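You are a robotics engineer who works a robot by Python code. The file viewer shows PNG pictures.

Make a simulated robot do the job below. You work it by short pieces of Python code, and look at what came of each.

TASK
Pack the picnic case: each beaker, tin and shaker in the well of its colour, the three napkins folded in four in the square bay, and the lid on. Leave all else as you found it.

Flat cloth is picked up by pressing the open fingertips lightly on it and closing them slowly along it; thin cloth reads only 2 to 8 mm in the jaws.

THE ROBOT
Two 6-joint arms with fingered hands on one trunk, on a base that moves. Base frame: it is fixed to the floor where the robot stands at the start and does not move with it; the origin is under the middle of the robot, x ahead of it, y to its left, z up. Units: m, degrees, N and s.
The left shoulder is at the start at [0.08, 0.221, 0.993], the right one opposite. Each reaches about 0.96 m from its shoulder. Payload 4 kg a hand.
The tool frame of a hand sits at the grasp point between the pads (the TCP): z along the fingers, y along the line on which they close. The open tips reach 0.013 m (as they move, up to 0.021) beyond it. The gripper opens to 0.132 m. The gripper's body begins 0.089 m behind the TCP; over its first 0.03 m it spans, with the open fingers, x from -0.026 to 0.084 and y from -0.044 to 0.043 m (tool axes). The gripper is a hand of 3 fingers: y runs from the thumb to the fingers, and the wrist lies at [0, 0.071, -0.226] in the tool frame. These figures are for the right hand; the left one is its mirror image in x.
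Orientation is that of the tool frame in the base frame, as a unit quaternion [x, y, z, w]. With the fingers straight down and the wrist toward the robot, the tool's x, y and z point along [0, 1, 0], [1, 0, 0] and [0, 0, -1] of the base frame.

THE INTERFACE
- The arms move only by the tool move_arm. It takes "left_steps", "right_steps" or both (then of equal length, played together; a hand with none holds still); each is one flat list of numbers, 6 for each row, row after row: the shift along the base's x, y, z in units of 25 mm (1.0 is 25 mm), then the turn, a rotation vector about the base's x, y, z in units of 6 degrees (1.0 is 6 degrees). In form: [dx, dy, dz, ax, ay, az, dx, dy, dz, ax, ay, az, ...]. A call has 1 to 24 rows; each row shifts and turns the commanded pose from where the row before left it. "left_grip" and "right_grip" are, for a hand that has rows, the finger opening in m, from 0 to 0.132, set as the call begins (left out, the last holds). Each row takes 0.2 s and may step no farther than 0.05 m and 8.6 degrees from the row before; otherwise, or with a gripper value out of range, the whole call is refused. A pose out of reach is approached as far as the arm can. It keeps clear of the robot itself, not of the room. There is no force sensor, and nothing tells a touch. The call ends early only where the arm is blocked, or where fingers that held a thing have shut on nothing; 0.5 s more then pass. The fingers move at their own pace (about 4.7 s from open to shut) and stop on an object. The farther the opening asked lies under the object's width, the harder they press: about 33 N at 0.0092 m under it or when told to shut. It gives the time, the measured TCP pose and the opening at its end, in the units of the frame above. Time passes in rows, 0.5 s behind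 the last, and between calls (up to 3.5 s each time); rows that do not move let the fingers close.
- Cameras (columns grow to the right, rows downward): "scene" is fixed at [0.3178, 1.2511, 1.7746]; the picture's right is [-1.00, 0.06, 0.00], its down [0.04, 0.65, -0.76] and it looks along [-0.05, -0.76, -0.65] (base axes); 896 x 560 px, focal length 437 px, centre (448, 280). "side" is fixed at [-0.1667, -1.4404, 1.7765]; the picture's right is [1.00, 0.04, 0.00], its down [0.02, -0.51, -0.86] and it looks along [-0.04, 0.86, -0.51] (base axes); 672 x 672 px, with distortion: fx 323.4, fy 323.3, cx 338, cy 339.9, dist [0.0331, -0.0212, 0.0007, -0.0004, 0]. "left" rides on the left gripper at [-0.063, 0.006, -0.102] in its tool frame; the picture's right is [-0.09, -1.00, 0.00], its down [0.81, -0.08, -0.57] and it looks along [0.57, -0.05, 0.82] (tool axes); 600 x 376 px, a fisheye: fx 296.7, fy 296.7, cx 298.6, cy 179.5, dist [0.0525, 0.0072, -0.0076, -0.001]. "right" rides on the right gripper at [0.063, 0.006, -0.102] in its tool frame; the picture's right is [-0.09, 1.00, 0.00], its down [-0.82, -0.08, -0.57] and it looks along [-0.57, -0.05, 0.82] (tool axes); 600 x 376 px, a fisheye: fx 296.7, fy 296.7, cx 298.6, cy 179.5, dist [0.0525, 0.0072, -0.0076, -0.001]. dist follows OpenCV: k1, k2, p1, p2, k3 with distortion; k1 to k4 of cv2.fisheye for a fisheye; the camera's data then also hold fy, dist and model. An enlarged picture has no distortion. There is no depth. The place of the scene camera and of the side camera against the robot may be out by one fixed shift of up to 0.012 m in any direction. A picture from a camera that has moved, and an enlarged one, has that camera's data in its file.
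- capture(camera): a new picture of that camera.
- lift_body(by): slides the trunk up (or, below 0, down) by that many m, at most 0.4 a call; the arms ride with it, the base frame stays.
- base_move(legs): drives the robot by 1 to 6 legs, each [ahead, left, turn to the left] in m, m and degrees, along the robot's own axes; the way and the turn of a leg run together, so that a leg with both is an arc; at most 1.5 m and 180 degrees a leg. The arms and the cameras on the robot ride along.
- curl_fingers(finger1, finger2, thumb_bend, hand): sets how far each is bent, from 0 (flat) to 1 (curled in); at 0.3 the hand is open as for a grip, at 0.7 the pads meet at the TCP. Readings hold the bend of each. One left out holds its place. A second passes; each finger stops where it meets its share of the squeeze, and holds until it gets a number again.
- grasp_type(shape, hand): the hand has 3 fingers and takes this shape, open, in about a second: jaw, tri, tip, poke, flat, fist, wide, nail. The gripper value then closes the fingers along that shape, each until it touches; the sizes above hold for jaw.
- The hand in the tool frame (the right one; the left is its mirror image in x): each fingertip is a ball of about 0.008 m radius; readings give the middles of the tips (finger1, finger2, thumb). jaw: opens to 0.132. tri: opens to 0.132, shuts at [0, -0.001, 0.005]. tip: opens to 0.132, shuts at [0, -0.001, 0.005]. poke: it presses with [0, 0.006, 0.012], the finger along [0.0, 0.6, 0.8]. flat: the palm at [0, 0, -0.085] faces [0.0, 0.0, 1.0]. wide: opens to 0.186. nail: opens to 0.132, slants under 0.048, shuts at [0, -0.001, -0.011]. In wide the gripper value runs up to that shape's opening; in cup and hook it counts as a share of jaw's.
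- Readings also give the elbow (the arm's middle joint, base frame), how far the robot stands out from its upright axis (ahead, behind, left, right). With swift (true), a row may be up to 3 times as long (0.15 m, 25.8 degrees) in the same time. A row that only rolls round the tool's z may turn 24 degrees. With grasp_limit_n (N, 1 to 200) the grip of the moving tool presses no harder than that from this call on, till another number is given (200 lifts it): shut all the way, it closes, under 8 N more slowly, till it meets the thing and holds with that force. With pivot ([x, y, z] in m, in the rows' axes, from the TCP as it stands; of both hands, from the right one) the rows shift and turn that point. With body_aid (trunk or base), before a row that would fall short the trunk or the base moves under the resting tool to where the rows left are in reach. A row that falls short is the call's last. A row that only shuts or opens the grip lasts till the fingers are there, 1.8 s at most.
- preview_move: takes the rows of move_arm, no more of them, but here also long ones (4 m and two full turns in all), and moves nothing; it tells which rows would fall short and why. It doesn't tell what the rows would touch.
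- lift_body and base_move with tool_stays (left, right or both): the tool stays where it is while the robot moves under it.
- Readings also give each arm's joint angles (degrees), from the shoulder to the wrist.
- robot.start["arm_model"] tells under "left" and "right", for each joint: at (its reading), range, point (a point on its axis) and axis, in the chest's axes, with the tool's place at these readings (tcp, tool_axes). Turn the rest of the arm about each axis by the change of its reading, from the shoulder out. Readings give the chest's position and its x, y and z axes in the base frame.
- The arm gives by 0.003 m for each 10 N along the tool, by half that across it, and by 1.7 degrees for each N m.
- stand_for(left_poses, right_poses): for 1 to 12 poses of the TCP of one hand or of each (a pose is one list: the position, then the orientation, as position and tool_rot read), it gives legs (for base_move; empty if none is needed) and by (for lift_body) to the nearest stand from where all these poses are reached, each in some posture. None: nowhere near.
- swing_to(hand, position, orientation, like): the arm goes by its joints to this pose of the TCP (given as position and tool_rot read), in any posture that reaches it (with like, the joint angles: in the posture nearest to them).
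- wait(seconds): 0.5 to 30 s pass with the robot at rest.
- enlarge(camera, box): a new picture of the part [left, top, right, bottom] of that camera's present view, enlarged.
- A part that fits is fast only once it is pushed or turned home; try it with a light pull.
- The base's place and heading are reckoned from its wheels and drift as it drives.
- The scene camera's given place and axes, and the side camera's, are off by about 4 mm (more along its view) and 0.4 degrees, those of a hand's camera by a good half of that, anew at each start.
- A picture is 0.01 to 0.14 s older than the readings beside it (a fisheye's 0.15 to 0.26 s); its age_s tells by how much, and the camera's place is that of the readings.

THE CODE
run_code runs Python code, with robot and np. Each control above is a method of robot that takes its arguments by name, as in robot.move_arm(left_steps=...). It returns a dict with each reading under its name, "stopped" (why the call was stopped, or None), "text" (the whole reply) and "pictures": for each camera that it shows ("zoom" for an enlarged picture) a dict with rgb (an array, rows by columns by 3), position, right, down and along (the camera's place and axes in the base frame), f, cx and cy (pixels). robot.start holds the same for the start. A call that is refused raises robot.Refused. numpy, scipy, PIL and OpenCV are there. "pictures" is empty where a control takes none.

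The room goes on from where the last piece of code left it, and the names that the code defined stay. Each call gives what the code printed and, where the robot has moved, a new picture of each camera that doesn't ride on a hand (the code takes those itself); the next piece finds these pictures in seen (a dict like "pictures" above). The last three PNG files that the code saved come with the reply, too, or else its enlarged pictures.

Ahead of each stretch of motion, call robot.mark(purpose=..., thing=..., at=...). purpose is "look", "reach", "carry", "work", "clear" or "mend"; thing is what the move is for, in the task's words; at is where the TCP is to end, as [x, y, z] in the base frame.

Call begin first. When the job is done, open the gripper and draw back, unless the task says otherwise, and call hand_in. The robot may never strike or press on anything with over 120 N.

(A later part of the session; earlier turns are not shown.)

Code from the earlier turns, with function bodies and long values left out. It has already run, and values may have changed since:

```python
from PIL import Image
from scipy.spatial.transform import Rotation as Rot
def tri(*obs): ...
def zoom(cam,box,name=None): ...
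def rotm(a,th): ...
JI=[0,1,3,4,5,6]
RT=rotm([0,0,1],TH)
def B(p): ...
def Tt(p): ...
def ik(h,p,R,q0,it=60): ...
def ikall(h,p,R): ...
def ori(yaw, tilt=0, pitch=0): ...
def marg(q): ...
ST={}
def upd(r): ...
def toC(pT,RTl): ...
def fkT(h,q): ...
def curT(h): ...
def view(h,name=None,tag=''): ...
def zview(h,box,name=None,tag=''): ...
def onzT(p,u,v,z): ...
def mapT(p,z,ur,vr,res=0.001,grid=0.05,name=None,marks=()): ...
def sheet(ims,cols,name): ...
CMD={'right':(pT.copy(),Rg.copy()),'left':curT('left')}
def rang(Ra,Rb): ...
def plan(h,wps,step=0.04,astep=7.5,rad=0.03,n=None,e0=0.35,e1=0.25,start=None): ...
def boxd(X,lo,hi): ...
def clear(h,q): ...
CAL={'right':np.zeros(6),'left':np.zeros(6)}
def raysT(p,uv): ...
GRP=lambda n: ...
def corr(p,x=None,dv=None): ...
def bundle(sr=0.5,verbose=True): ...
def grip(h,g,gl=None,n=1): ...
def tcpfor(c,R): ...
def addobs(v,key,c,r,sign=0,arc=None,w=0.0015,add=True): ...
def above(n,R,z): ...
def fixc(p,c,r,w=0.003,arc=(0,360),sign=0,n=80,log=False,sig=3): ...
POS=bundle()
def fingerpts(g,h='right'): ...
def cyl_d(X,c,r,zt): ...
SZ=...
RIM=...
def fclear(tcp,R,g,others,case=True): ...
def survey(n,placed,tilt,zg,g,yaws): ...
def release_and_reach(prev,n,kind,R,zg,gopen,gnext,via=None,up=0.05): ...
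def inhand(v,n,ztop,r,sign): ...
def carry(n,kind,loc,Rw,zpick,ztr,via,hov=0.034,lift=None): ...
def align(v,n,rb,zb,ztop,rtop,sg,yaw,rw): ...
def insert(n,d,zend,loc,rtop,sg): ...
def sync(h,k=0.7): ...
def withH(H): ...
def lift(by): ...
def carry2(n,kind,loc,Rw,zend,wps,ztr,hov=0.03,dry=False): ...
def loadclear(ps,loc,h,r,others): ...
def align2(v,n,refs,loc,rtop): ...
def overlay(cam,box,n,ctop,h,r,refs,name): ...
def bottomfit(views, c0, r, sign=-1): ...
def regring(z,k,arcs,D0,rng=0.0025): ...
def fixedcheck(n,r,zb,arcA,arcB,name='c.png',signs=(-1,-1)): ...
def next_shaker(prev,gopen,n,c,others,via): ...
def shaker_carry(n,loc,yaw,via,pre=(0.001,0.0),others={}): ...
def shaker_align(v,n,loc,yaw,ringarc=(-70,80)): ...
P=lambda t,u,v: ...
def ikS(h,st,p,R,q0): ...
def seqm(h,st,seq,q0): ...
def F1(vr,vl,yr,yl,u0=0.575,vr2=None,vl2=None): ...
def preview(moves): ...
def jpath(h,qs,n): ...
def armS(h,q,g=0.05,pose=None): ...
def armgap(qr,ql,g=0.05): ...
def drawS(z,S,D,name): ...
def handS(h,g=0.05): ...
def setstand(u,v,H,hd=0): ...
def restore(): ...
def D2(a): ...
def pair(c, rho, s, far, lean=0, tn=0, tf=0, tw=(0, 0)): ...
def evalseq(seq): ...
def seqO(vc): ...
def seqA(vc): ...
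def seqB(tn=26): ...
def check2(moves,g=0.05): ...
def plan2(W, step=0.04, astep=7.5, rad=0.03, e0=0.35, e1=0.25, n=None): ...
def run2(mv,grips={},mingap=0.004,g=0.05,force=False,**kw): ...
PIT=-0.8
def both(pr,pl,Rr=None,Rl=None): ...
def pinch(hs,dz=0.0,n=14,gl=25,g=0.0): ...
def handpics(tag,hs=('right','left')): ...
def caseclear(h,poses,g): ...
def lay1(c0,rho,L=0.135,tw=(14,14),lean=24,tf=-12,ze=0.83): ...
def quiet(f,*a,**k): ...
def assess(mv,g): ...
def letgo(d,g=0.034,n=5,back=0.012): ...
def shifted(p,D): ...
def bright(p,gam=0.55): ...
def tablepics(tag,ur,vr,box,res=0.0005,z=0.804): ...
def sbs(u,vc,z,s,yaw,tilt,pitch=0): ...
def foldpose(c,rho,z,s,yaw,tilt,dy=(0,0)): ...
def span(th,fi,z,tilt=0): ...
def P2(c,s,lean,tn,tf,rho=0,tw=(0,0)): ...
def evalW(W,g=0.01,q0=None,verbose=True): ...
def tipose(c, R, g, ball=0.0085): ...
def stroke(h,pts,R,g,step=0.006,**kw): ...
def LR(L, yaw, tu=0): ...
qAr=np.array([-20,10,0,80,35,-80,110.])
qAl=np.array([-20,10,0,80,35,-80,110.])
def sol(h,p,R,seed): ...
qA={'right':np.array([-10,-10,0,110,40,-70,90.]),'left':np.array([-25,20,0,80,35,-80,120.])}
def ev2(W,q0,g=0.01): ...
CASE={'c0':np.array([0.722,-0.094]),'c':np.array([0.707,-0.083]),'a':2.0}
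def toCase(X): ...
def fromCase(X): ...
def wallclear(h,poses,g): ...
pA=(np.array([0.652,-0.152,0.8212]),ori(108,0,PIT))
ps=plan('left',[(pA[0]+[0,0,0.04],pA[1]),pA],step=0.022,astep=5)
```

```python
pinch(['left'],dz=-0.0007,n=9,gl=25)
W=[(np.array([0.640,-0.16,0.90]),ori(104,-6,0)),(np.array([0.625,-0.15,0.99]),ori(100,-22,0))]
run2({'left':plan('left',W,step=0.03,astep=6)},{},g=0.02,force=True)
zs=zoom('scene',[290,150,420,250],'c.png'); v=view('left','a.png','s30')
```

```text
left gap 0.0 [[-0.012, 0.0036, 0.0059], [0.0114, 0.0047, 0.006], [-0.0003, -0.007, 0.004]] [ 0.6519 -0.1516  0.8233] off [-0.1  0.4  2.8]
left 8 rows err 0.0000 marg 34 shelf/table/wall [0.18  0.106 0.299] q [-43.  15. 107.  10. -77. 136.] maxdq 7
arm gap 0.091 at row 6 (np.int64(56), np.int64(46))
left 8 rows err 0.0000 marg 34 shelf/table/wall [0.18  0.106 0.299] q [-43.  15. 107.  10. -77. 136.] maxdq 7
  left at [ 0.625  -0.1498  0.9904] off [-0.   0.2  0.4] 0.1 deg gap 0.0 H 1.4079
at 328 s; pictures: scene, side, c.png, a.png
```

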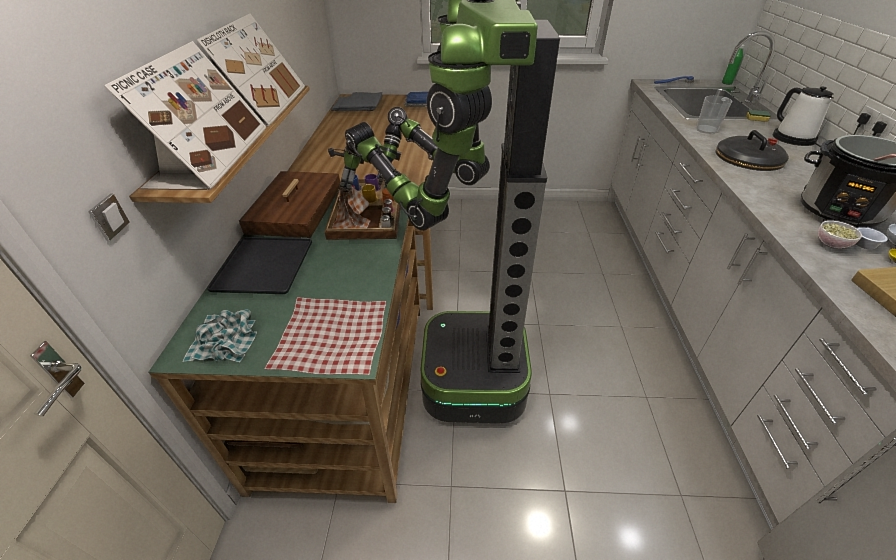

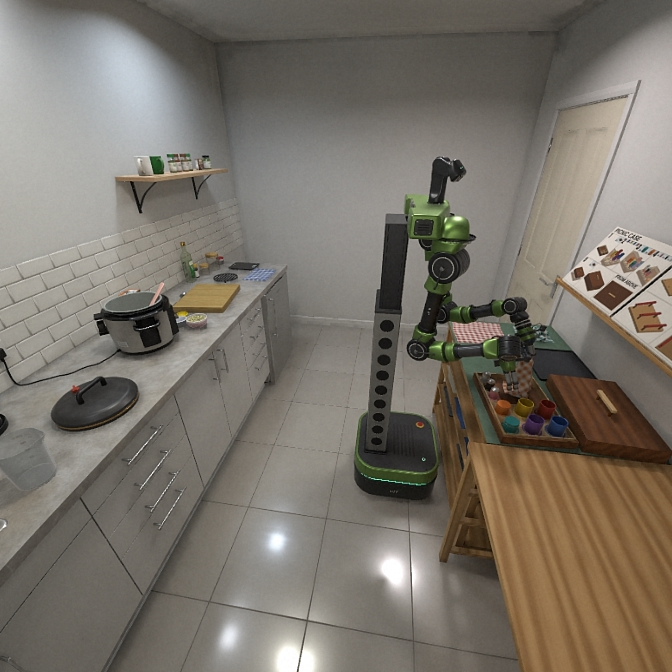

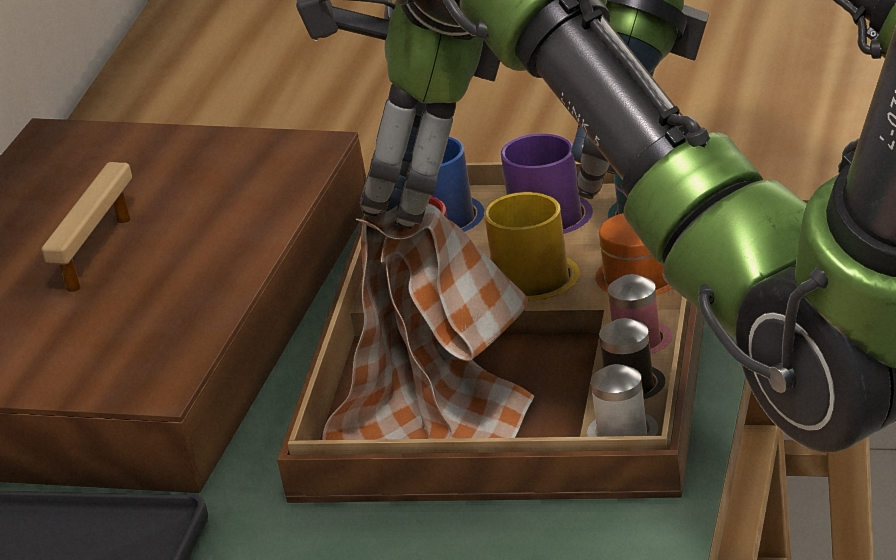

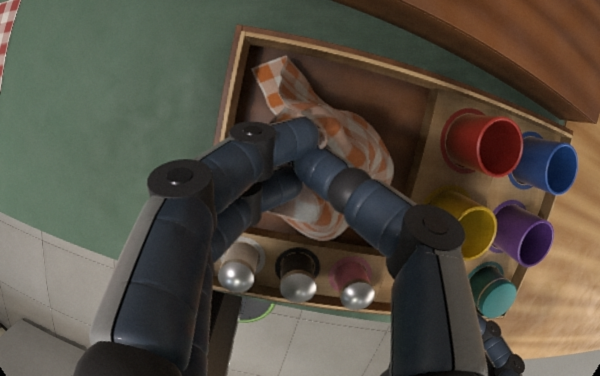

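```python
zs=zoom('scene',[325,178,385,232],'a.png'); zd=zoom('side',[500,350,560,410],'b.png'); zl=zview('left',[220,60,420,260],'c.png')
```

```text
at 328 s; pictures: a.png, b.png, c.png
```

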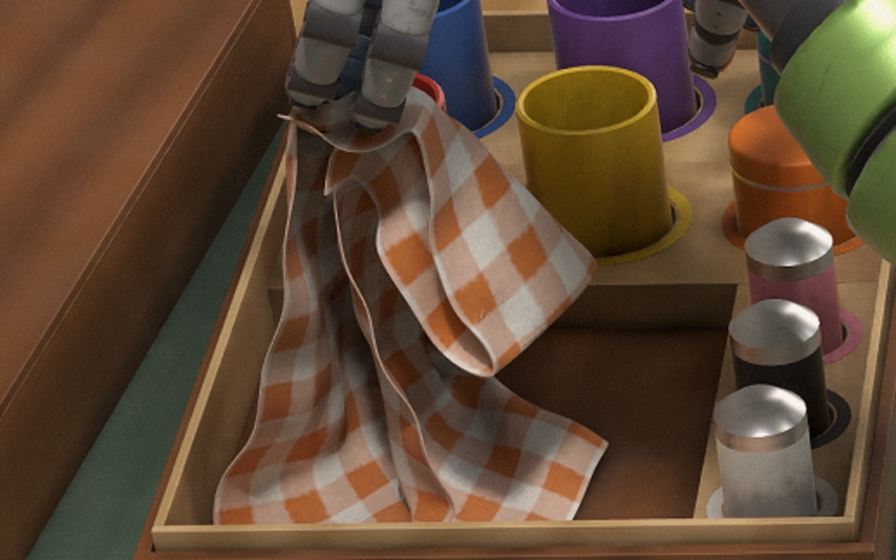

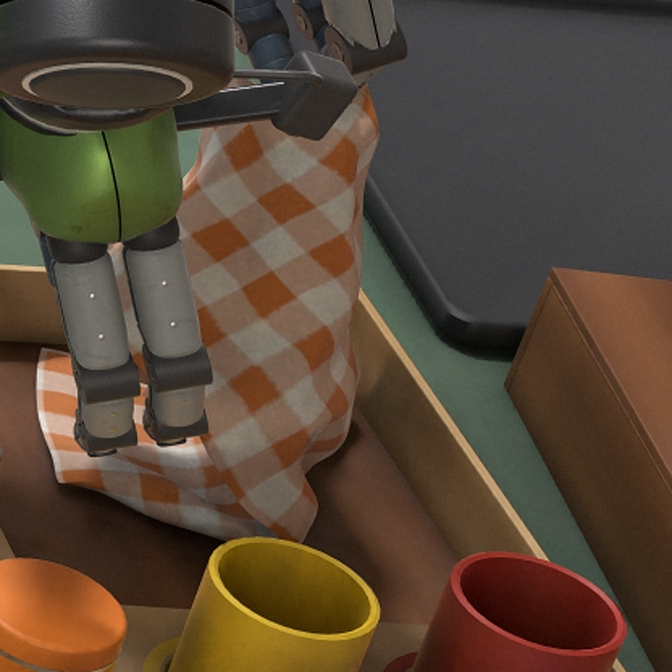

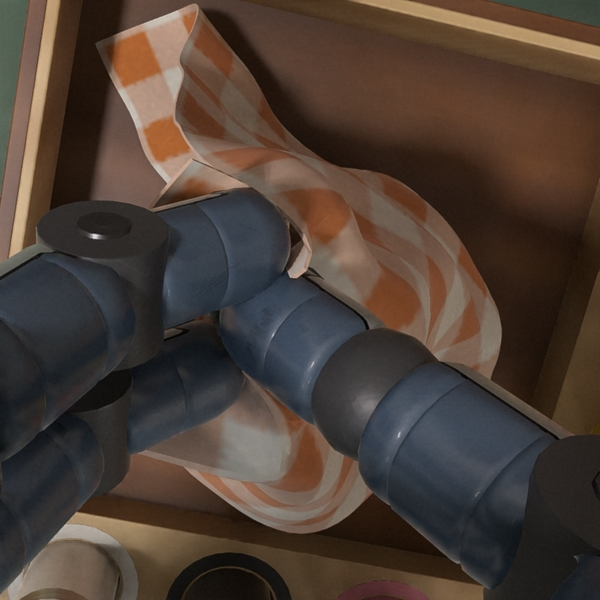

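```python
lift(0.15); SAVE={k:ST[k] for k in ('chest position','chest axes')}
zs=zoom('scene',[290,135,420,250],'a.png'); zd=zoom('side',[490,310,590,410],'b.png'); v=view('left','c.png','s31')
```

```text
right off [-0.9  0.  -0.8]
left off [ 0.1  0.2 -0.8]
at 332 s; pictures: scene, side, a.png, b.png, c.png
```

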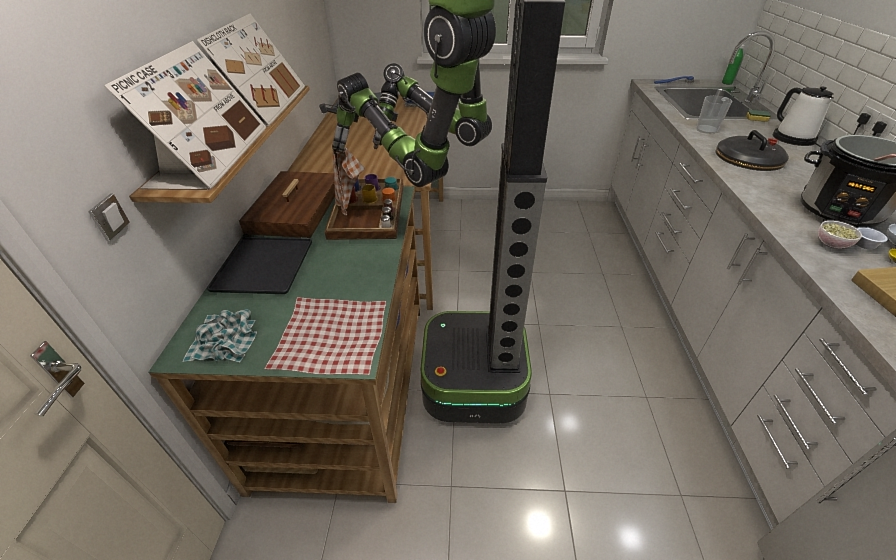

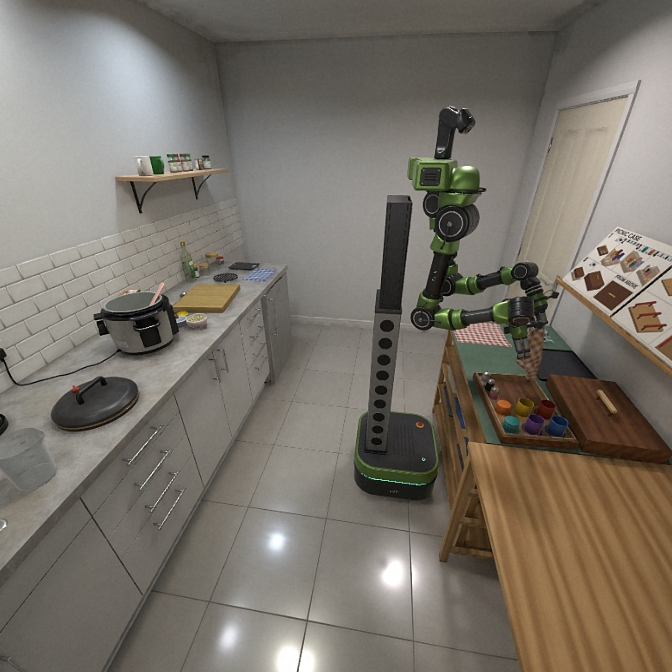

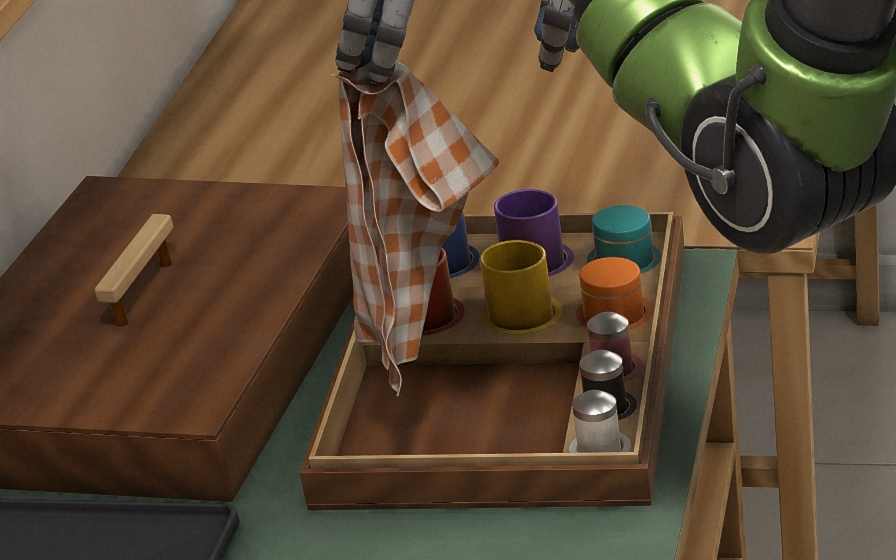

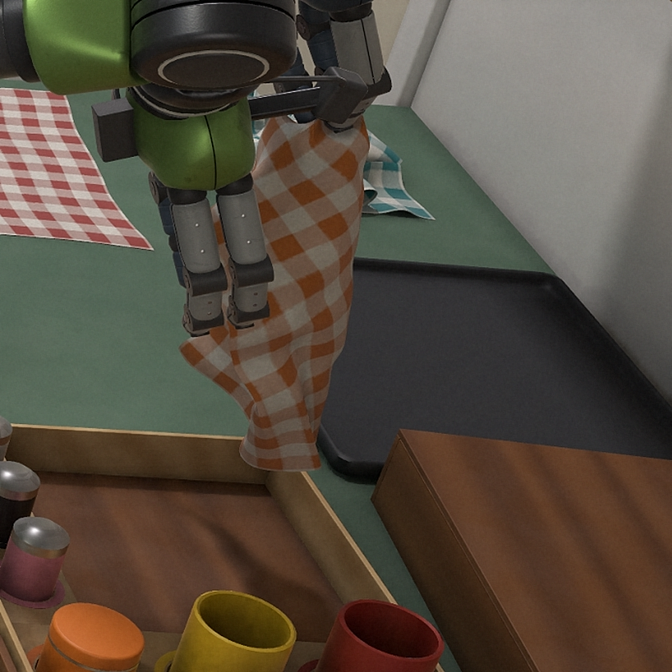

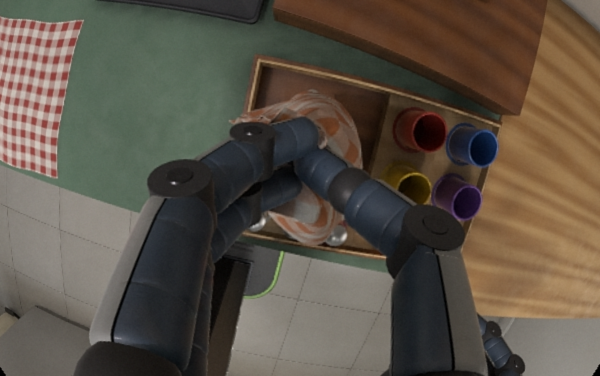

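```python
W=[(np.array([0.59,0.02,1.155]),ori(98,-32,0)),(np.array([0.545,0.215,1.13]),ori(100,-42,0)),(np.array([0.545,0.215,1.085]),ori(100,-40,0)),(np.array([0.60,0.09,0.985]),ori(102,-28,0)),(np.array([0.655,-0.015,0.875]),ori(104,-18,-8)),(np.array([0.662,-0.022,0.835]),ori(104,-16,-10))]
ps=plan('left',W,step=0.035,astep=6,rad=0.03); print(wallclear('left',ps[-6:],0.035))
g_,Q=check2({'left':ps},0.02)
```

```text
(0.003, 'box4')
left 25 rows err 0.0000 marg 7 shelf/table/wall [0.188 0.101 0.311] q [-29.  15.  57.  19. -41. 117.] maxdq 10
arm gap 0.107 at row 0 (np.int64(56), np.int64(45))
at 332 s; pictures: none, as the robot has not moved
```

```python
W[-2]=(np.array([0.657,-0.008,0.875]),ori(104,-18,-4)); W[-1]=(np.array([0.664,-0.014,0.835]),ori(104,-16,-4))
ps=plan('left',W,step=0.037,astep=6,rad=0.03); print(len(ps),wallclear('left',ps[-6:],0.035))
robot.mark(purpose='mend',thing='orange napkin (lay it on the table to refold)',at=B(W[-1][0]).tolist())
run2({'left':ps},{},g=0.02)
zs=zoom('scene',[295,225,415,310],'a.png'); zd=zoom('side',[450,320,550,400],'b.png'); v=view('left','c.png','s32')
```

```text
24 (0.0128, 'box4')
left 24 rows err 0.0000 marg 7 shelf/table/wall [0.188 0.102 0.312] q [-25.  12.  60.  29. -41. 106.] maxdq 10
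arm gap 0.107 at row 0 (np.int64(56), np.int64(45))
left 24 rows err 0.0000 marg 7 shelf/table/wall [0.188 0.102 0.312] q [-25.  12.  60.  29. -41. 106.] maxdq 10
  left at [ 0.6643 -0.0138  0.8344] off [ 0.3  0.2 -0.6] 0.2 deg gap 0.0 H 1.5578
at 338 s; pictures: scene, side, a.png, b.png, c.png
```

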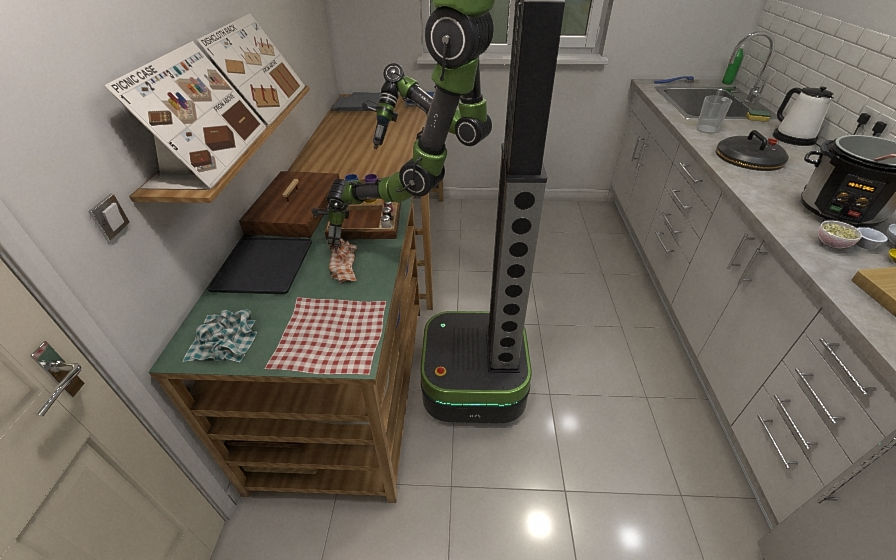

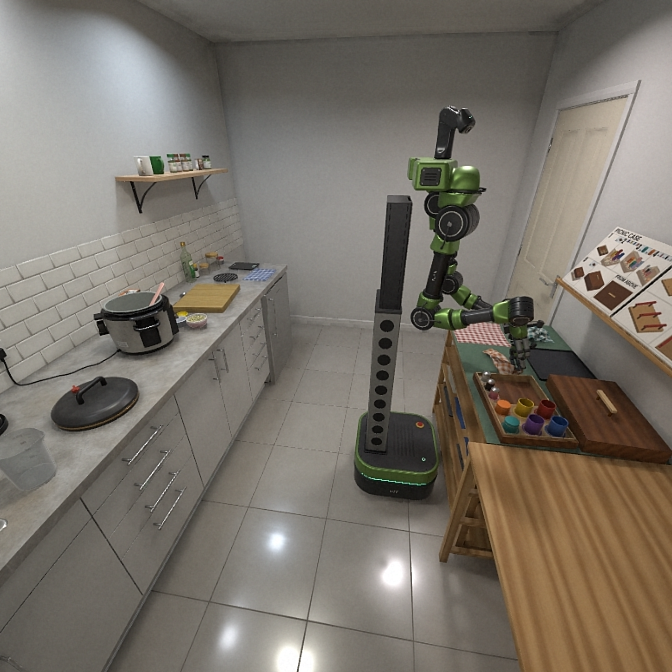

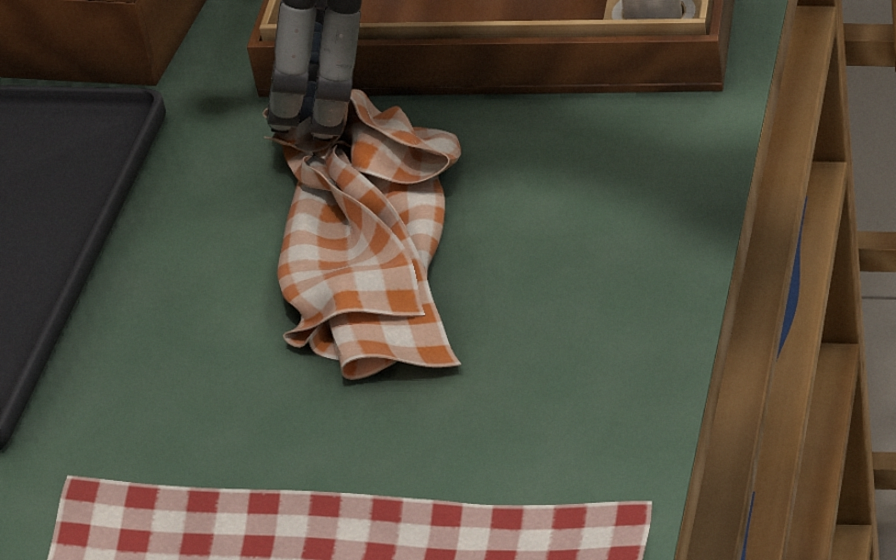

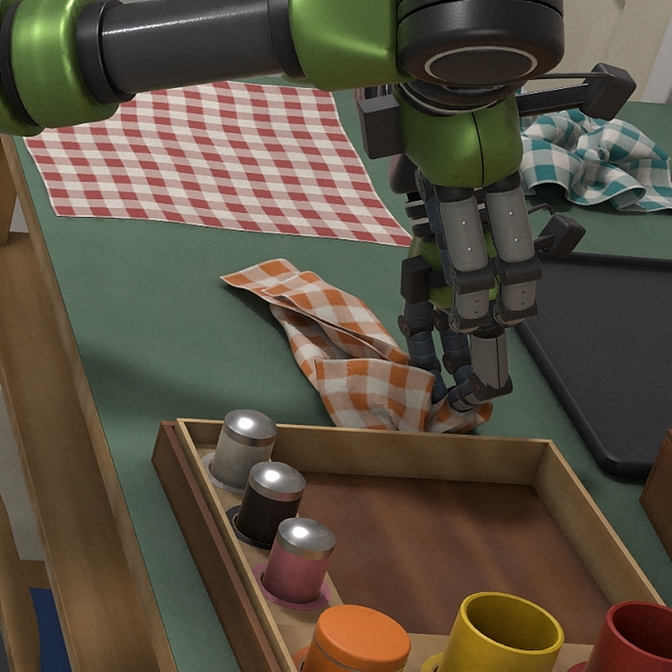

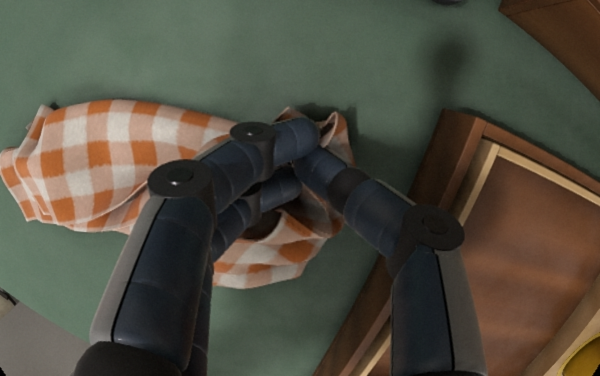

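```python
print(Tt(np.array([0.3178,1.2511,1.7746])))
def flipW(u0=0.452,u1=0.708,vl=0.582,vr=0.345,L0=58,L1=52,Lm=12,yr=(-35,-35),n=8,hz=0.085,z1=0.828,tr=(0,0)):
    W=[]
    for t in np.linspace(0,1,n+1):
        th=np.pi*t; s=(1-np.cos(th))/2; zz=hz*np.sin(th)
        L=(L0*(1-t)+L1*t)-((L0+L1)/2-Lm)*np.sin(th)
        W.append({'left':(np.array([u0+(u1-u0)*s,vl,0.803+(z1-0.803)*t+zz]),LR(L,-90+180*t)),
                  'right':(np.array([u0+0.008+(u1-u0-0.016)*s,vr,0.8135+(z1-0.8135)*t+zz]),ori(yr[0]+(yr[1]-yr[0])*t))})
    return W
def score(W,q0,g=0.03):
    q=dict(q0); out=[]
    for w in W:
        m=99;E=0
        for h in w:
            q[h],e=ik(h,*toC(*w[h]),q[h]); m=min(m,marg(q[h])); E=max(E,e)
        out.append((int(m) if E<1e-3 else -1,round(float(armgap(q['right'],q['left'],g)[0]),3)))
    return out,q
qS={'right':np.array([0,-10,0,115,30,-95,60.]),'left':np.array([-20,-10,0,110,19,-90,-70.])}
for bu,bv,H_ in [(0.125,0.6,1.36),(0.125,0.7,1.36),(0.05,0.6,1.33),(0.05,0.7,1.33),(0.08,0.65,1.35),(0.125,0.65,1.40)]:
    setstand(bu,bv,H_,0.4)
    o,q=score(flipW(),qS)
    o2,_=score([{'right':(np.array([0.603,0.582,0.805]),LR(L,-90,28)),'left':(np.array([0.708,0.582,0.803]),LR(Ll,90,0))} for L,Ll in ((45,55),(55,55),(60,60),(65,30))],{'right':np.array([-40,0,0,100,-14,-88,110.]),'left':q['left']})
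    print(bu,bv,H_,[a for a,b in o],min(b for a,b in o),o2)
restore()
```

```text
[0.1853 1.2775 1.7746]
0.125 0.6 1.36 [-1, -1, -1, -1, -1, -1, -1, -1, -1] 0.128 [(24, 0.029), (24, 0.006), (20, -0.0), (24, -0.036)]
0.125 0.7 1.36 [-1, -1, -1, -1, -1, -1, -1, -1, -1] 0.141 [(28, 0.029), (28, 0.023), (-1, 0.021), (27, -0.002)]
0.05 0.6 1.33 [-1, -1, -1, -1, -1, -1, -1, -1, -1] 0.124 [(-1, 0.009), (-1, 0.005), (-1, -0.006), (26, -0.029)]
0.05 0.7 1.33 [-1, -1, -1, -1, -1, -1, -1, -1, -1] 0.15 [(-1, 0.005), (-1, 0.002), (-1, -0.005), (27, 0.004)]
0.08 0.65 1.35 [-1, -1, -1, -1, -1, -1, -1, -1, -1] 0.138 [(-1, 0.017), (-1, 0.014), (-1, 0.004), (-1, 0.336)]
0.125 0.65 1.4 [-1, -1, -1, -1, -1, -1, -1, -1, -1] 0.138 [(-1, 0.016), (-1, 0.013), (-1, 0.004), (-1, 0.339)]
at 338 s; pictures: none, as the robot has not moved
```

```python
def best(h,p,R,branch=-1):
    s=[q for q in ikall(h,*toC(np.array(p,float),R)) if q[5]*branch>0]
    return (int(max(marg(q) for q in s)),max(s,key=marg)[JI].round().astype(int).tolist()) if s else None
for bu,bv,H_ in [(0.125,0.68,1.36)]:
    setstand(bu,bv,H_,0.4)
    for p in ([0.46,0.345,0.8135],[0.58,0.345,0.90],[0.70,0.345,0.828]):
        print(p,[(y,best('right',p,ori(y))) for y in (-135,-90,-60,-35)])
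    for p,ys in (([0.452,0.582,0.803],(-90,-110)),([0.49,0.582,0.87],(-45,)),([0.58,0.582,0.90],(0,)),([0.67,0.582,0.88],(45,)),([0.708,0.582,0.828],(90,))):
        for y in ys: print(p,y,[(L,tu,best('left',p,LR(L,y,tu))) for L,tu in ((55,0),(30,0),(30,25),(10,25))])
restore()
```

```text
[0.46, 0.345, 0.8135] [(-135, (17, [39, -18, 122, 40, -97, 104])), (-90, None), (-60, None), (-35, None)]
[0.58, 0.345, 0.9] [(-135, (12, [27, 2, 118, 39, -102, 123])), (-90, None), (-60, None), (-35, None)]
[0.7, 0.345, 0.828] [(-135, (29, [21, 15, 89, 36, -86, 118])), (-90, (4, [21, 24, 76, 40, -111, 80])), (-60, None), (-35, None)]
[0.452, 0.582, 0.803] -90 [(55, 0, (26, [-35, -12, 109, 12, -88, -54])), (30, 0, (3, [-47, -2, 106, -7, -112, -45])), (30, 25, (12, [-61, -9, 111, -23, -102, -19])), (10, 25, None)]
[0.452, 0.582, 0.803] -110 [(55, 0, (36, [-38, -15, 111, 5, -76, -67])), (30, 0, (13, [-50, -5, 109, -15, -102, -60])), (30, 25, (18, [-65, -11, 110, -35, -97, -32])), (10, 25, (2, [-70, -1, 101, -46, -113, -42]))]
[0.49, 0.582, 0.87] -45 [(55, 0, None), (30, 0, None), (30, 25, None), (10, 25, None)]
[0.58, 0.582, 0.9] 0 [(55, 0, None), (30, 0, None), (30, 25, (5, [-31, 6, 109, 36, -110, 40])), (10, 25, None)]
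[0.67, 0.582, 0.88] 45 [(55, 0, (9, [-12, 25, 60, 85, -105, 48])), (30, 0, (10, [-18, 26, 72, 65, -105, 69])), (30, 25, (29, [-22, 11, 94, 55, -86, 64])), (10, 25, (20, [-29, 17, 93, 35, -94, 75]))]
[0.708, 0.582, 0.828] 90 [(55, 0, (33, [-11, 27, 45, 98, -82, 71])), (30, 0, (40, [-16, 24, 65, 70, -75, 95])), (30, 25, (62, [-21, 9, 83, 68, -52, 83])), (10, 25, (57, [-28, 13, 86, 38, -57, 101]))]
at 338 s; pictures: none, as the robot has not moved
```

```python
def mq(h,p,R,seed):
    q,e=ik(h,*toC(np.array(p,float),R),np.array(seed,float),100); return (int(marg(q)) if e<1e-3 else -1),q
for bu,bv,H_ in [(0.125,0.55,1.48),(0.125,0.68,1.48),(0.05,0.55,1.48),(0.125,0.55,1.56),(0.125,0.45,1.52),(0.125,0.62,1.42)]:
    setstand(bu,bv,H_,0.4)
    a=[mq('right',[0.46,0.345,0.8135],ori(y),[10,-10,0,100,40,-100,50])[0] for y in (-90,-70,-50)]
    b=[mq('left',[0.452,0.582,0.803],LR(58,-90),[-20,-10,0,100,12,-88,-54])[0]]+[mq('left',[0.708,0.582,0.828],LR(L,90,tu),[-10,20,0,70,70,-70,90])[0] for L,tu in ((50,0),(45,20),(55,20),(55,35))]
    c=[]
    for Ll,tl_,Lr,tr_ in ((55,15,55,43),(55,25,55,52),(50,20,60,48)):
        m1,q1=mq('left',[0.708,0.582,0.803],LR(Ll,90,tl_),[-10,20,0,70,90,-70,80]); m2,q2=mq('right',[0.603,0.582,0.805],LR(Lr,-90,tr_),[-40,0,0,100,-14,-80,110])
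        c.append((m1,m2,round(armgap(q2,q1,0.05)[0],3)))
    print(bu,bv,H_,a,b,c)
restore()
```

```text
0.125 0.55 1.48 [21, 10, 0] [42, -1, 37, -1, 27] [(-1, 43, np.float64(0.002)), (-1, 44, np.float64(0.014)), (-1, 43, np.float64(0.018))]
0.125 0.68 1.48 [6, -1, -1] [48, -1, 30, -1, -1] [(-1, 58, np.float64(0.004)), (-1, 58, np.float64(0.011)), (-1, 57, np.float64(0.014))]
0.05 0.55 1.48 [22, 10, 1] [40, -1, -1, -1, -1] [(-1, 34, np.float64(0.006)), (-1, 41, np.float64(-0.002)), (-1, 29, np.float64(0.013))]
0.125 0.55 1.56 [31, 21, 13] [55, -1, -1, -1, -1] [(-1, -1, np.float64(0.017)), (-1, -1, np.float64(0.014)), (-1, -1, np.float64(0.018))]
0.125 0.45 1.52 [40, 27, 16] [41, -1, -1, -1, -1] [(-1, -1, np.float64(0.001)), (-1, -1, np.float64(0.006)), (-1, -1, np.float64(0.015))]
0.125 0.62 1.42 [4, -1, -1] [36, 25, 48, 41, 47] [(29, 48, np.float64(0.025)), (40, 56, np.float64(0.029)), (43, 49, np.float64(0.027))]
at 338 s; pictures: none, as the robot has not moved
```

```python
robot.mark(purpose='clear',thing='orange napkin',at=B([0.60,0.0,0.98]).tolist())
n=4
ps=[(CMD['left'][0]+[0,0.001*(i+1),0.001*(i+1)],CMD['left'][1]) for i in range(n)]
ps+=plan('left',[(ps[-1][0]+[0,0,0.05],ps[-1][1]),(np.array([0.60,0.0,0.99]),ori(70,-15,0))],start=ps[-1],step=0.03)
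run2({'left':ps},{'left':0.032},g=0.03)
zs=zoom('scene',[295,225,415,310],'a.png')
setstand(0.125,0.57,1.558,0.4)
q0=np.array(ST['right_joint angles']); ql=np.array(ST['left_joint angles'])
tp=(np.array([0.48,0.33,0.99]),ori(-85,10,0)); q1,e=ik('right',*toC(*tp),np.array([10,-10,0,115,40,-95,70.])); print(q0,q1.round(),e)
for t in np.linspace(0,1,9):
    q=q0+(q1-q0)*t; p,R=fkT('right',q)[:2]; print(p.round(3),R[:,2].round(2),np.round(clear('right',q),3),round(armgap(q,ql,0.03)[0],3))
restore()
```

```text
left 13 rows err 0.0000 marg 27 shelf/table/wall [0.184 0.103 0.312] q [-18.   1. 100.  41. -88.  85.] maxdq 8
arm gap 0.212 at row 10 (np.int64(39), np.int64(46))
left 13 rows err 0.0000 marg 27 shelf/table/wall [0.184 0.103 0.312] q [-18.   1. 100.  41. -88.  85.] maxdq 8
  left at [0.5997 0.0001 0.9896] off [-0.3  0.1 -0.4] 0.1 deg gap 0.0317 H 1.5578
[  29.7  -14.     0.   130.3 -131.2  113.2 -105.1] [  22.  -19.    0.  118.   42. -107.   70.] 7.885711820450729e-07
[0.518 0.289 1.092] [ 0.35  0.   -0.94] [0.277 0.357 0.466] 0.212
[0.588 0.343 1.151] [ 0.54  0.29 -0.79] [0.245 0.375 0.43 ] 0.187
[0.63  0.368 1.244] [ 0.68  0.59 -0.44] [0.235 0.373 0.416] 0.199
[0.649 0.332 1.337] [0.76 0.64 0.1 ] [0.231 0.371 0.412] 0.26
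[0.654 0.236 1.373] [0.79 0.29 0.54] [0.227 0.369 0.411] 0.26
[0.652 0.138 1.308] [ 0.8  -0.3   0.52] [0.224 0.365 0.411] 0.261
[0.635 0.118 1.167] [ 0.76 -0.65 -0.01] [0.227 0.325 0.416] 0.261
[0.581 0.203 1.035] [ 0.58 -0.47 -0.66] [0.249 0.268 0.436] 0.243
[0.48 0.33 0.99] [ 0.17  0.02 -0.98] [0.3   0.26  0.482] 0.172
at 341 s; pictures: scene, side, a.png
```

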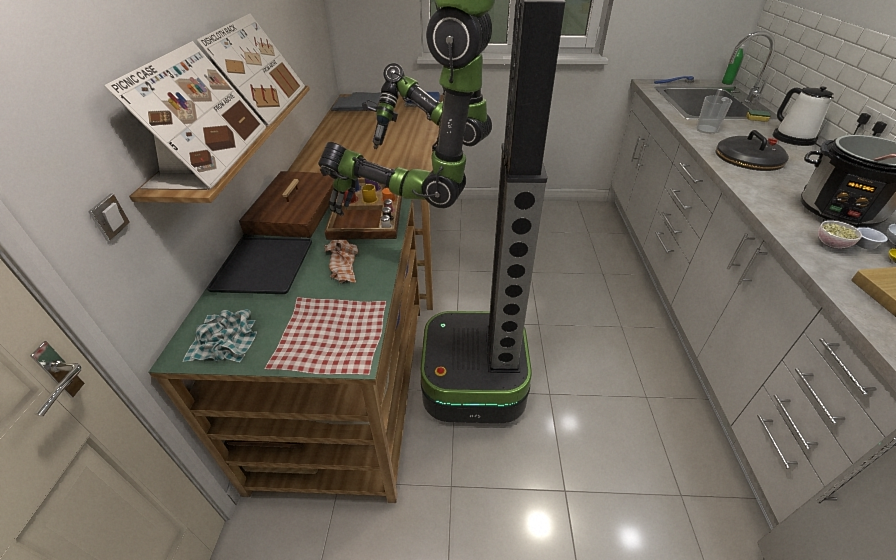

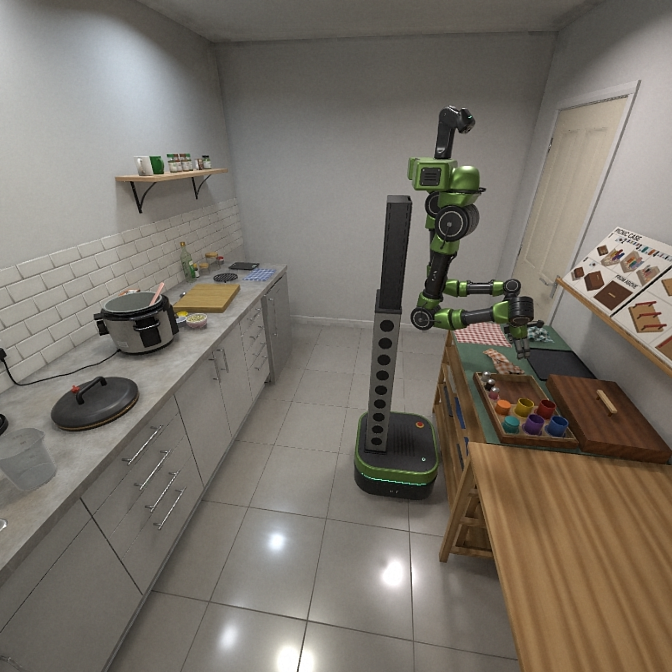

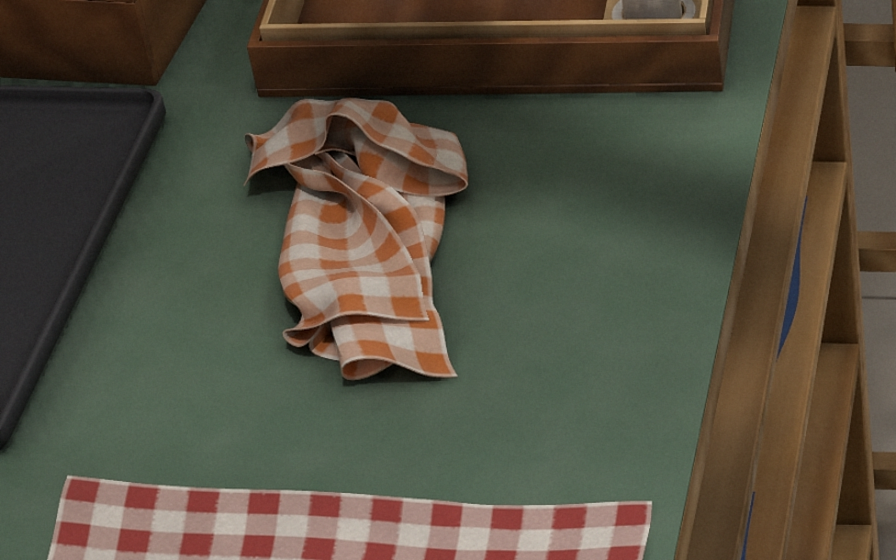

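```python
def drive(dv,du=0.0):
    r=upd(robot.base_move(legs=[[float(du),float(dv),0.0]]))
    for h in CMD: CMD[h]=curT(h)
    global SAVE; SAVE={k:ST[k] for k in ('chest position','chest axes')}
    print(ST['robot x, y, heading'],Tt(ST['chest position']).round(4),{h:CMD[h][0].round(3).tolist() for h in CMD})
robot.mark(purpose='reach',thing='red napkin',at=B([0.46,0.345,0.815]).tolist())
drive(0.59)
q1,e=ik('right',*toC(*tp),np.array([10,-10,0,115,40,-95,70.]))
try:
    r=upd(robot.swing_to(hand='right',position=B(tp[0]).tolist(),orientation=Rot.from_matrix(RT@tp[1]).as_quat().tolist(),like=[float(x) for x in q1]))
    CMD['right']=curT('right'); print(ST['right_joint angles'],CMD['right'][0],rang(CMD['right'][1],tp[1]),ST['chest position'])
except robot.Refused as e_: print('refused',e_)
```

```text
[0.1739, 0.5553, -4.9] [0.1194 0.5681 1.5578] {'right': [0.516, 0.292, 1.09], 'left': [0.594, 0.592, 0.99]}
[22.4, -18.2, 0.0, 118.3, 41.7, -107.3, 69.9] [0.4796 0.3299 0.9899] 0.21919577794319944 [0.1782, 0.5556, 1.5578]
at 351 s; pictures: scene, side
```

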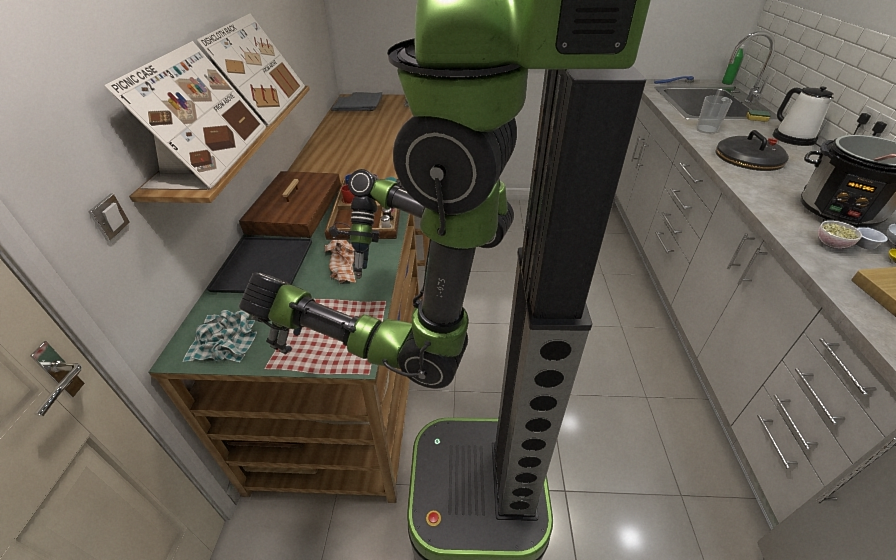

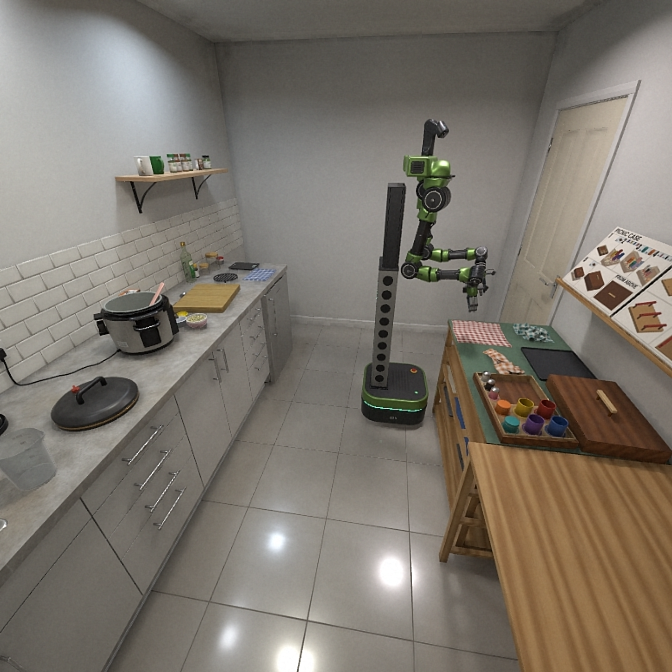

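```python
lift(-0.078); SAVE={k:ST[k] for k in ('chest position','chest axes')}
vl=view('left',None,'r0'); vr=view('right',None,'r0'); sheet([Image.fromarray(a['rgb']) for a in (vr,vl)],2,'a.png')
Is=[mapT(corr(a),0.801,(0.38,0.80),(0.22,0.64),res=0.0007,grid=0.05) for a in (vr,vl)]; sheet(Is,2,'b.png')
```

```text
right off [ 0.1 -0.1  0.9]
left off [0.  1.8 1. ]
at 353 s; pictures: scene, side, a.png, b.png
```

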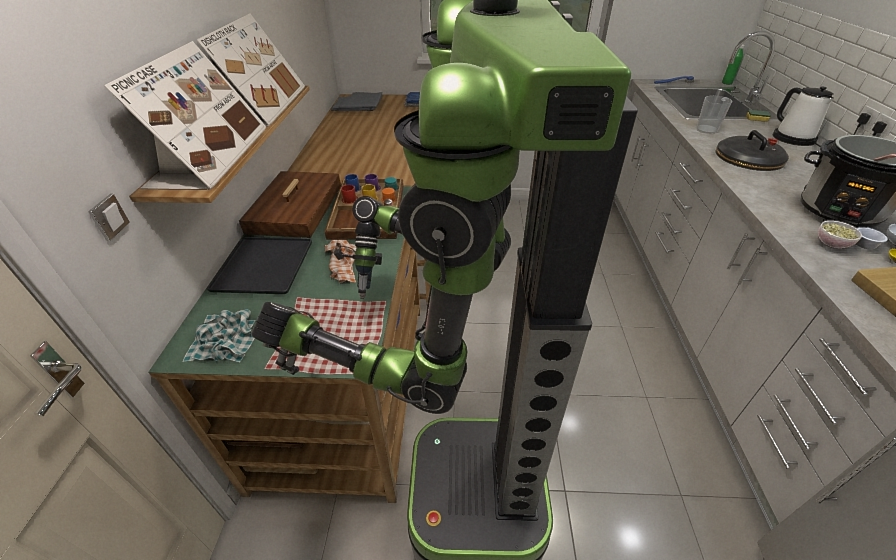

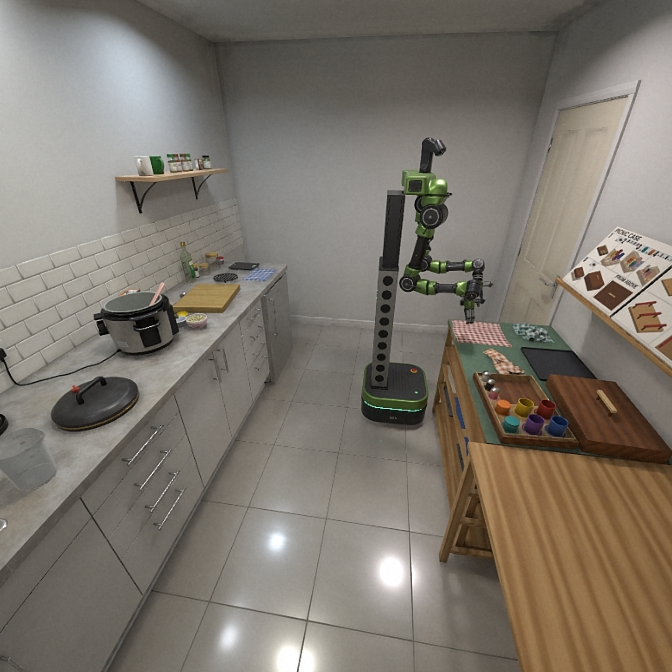

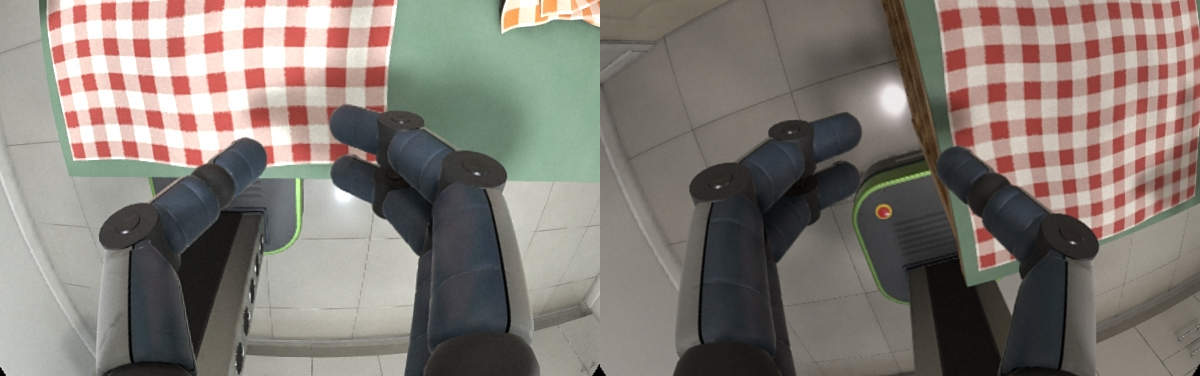

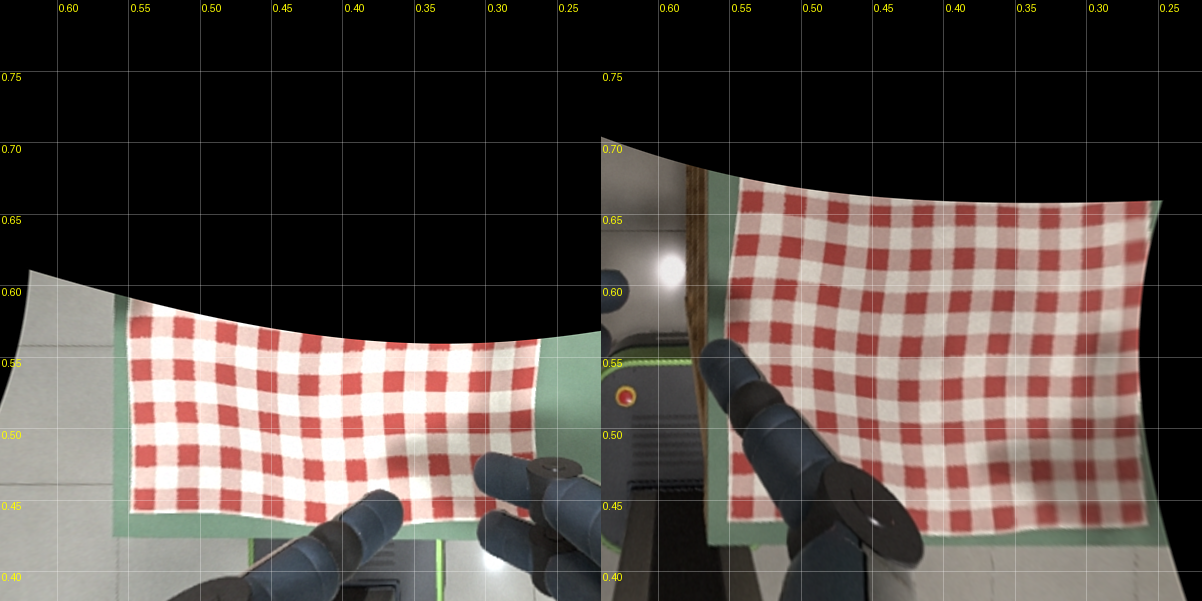

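```python
z1=zview('right',[50,135,110,195],None,'r0'); z2=zview('left',[350,240,410,300],None,'r0')
sheet([Image.fromarray(a['rgb']) for a in (z1,z2)],2,'a.png'); print(CAL)
```

```text
{'right': array([-0.0002, -0.0005,  0.0023, -0.005 , -0.0026,  0.001 ]), 'left': array([0., 0., 0., 0., 0., 0.])}
at 353 s; pictures: a.png
```

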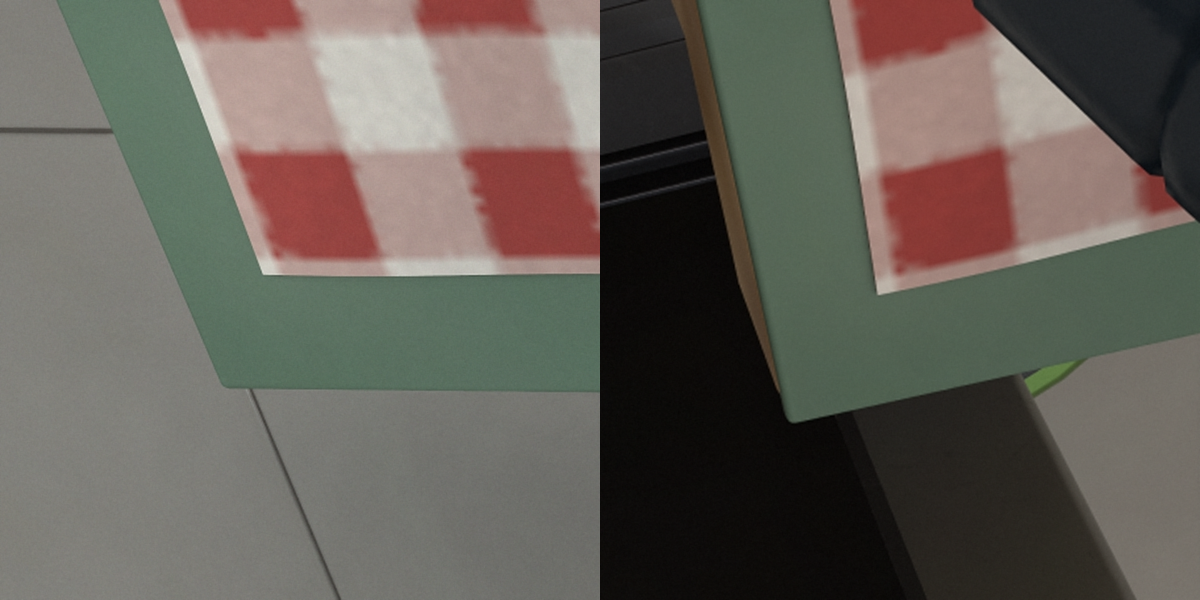

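```python
for nm,a,b in (('table',(225,388),(188,424)),('napkin',(263,274),(277,295))):
    X,e=tri((corr(z1),*a),(corr(z2),*b)); print(nm,Tt(X).round(4),e,onzT(corr(z1),*a,0.801).round(4),onzT(corr(z2),*b,0.801).round(4))
print(Tt(corr(z1)['position']).round(3),Tt(corr(z2)['position']).round(3))
# edge direction from the left camera
zz=zview('left',[280,0,360,80],'a.png','r0')
```

```text
table [0.4205 0.5646 0.8   ] [0.0027, 0.0027] [0.4237 0.5609 0.801 ] [0.4179 0.5653 0.801 ]
napkin [0.4382 0.5508 0.8015] [0.0027, 0.0027] [0.4406 0.5489 0.801 ] [0.4344 0.5513 0.801 ]
[0.525 0.329 1.022] [0.629 0.588 1.027]
at 353 s; pictures: a.png
```

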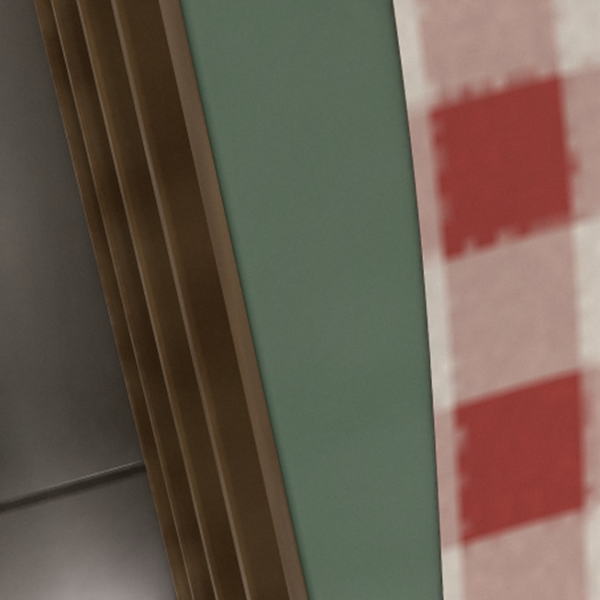

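```python
VE=0.565
Rp=ori(75,0,PIT); p0=np.array([0.585,0.478,0.8137])
robot.mark(purpose='reach',thing='red napkin',at=B(p0).tolist())
ps=plan('left',[(p0+[0,0.005,0.035],Rp),(p0,Rp)],step=0.028,astep=6)
run2({'left':ps},{'left':0.03},g=0.03,force=True)
```

```text
left 8 rows err 0.0000 marg 28 shelf/table/wall [0.292 0.086 0.359] q [-32.  17.  63.  40. -72.  97.] maxdq 8
arm gap 0.100 at row 7 (np.int64(38), np.int64(46))
left 8 rows err 0.0000 marg 28 shelf/table/wall [0.292 0.086 0.359] q [-32.  17.  63.  40. -72.  97.] maxdq 8
  left at [0.5847 0.4801 0.8147] off [-0.3  2.1  1. ] 0.3 deg gap 0.0301 H 1.4798
at 355 s; pictures: scene, side
```

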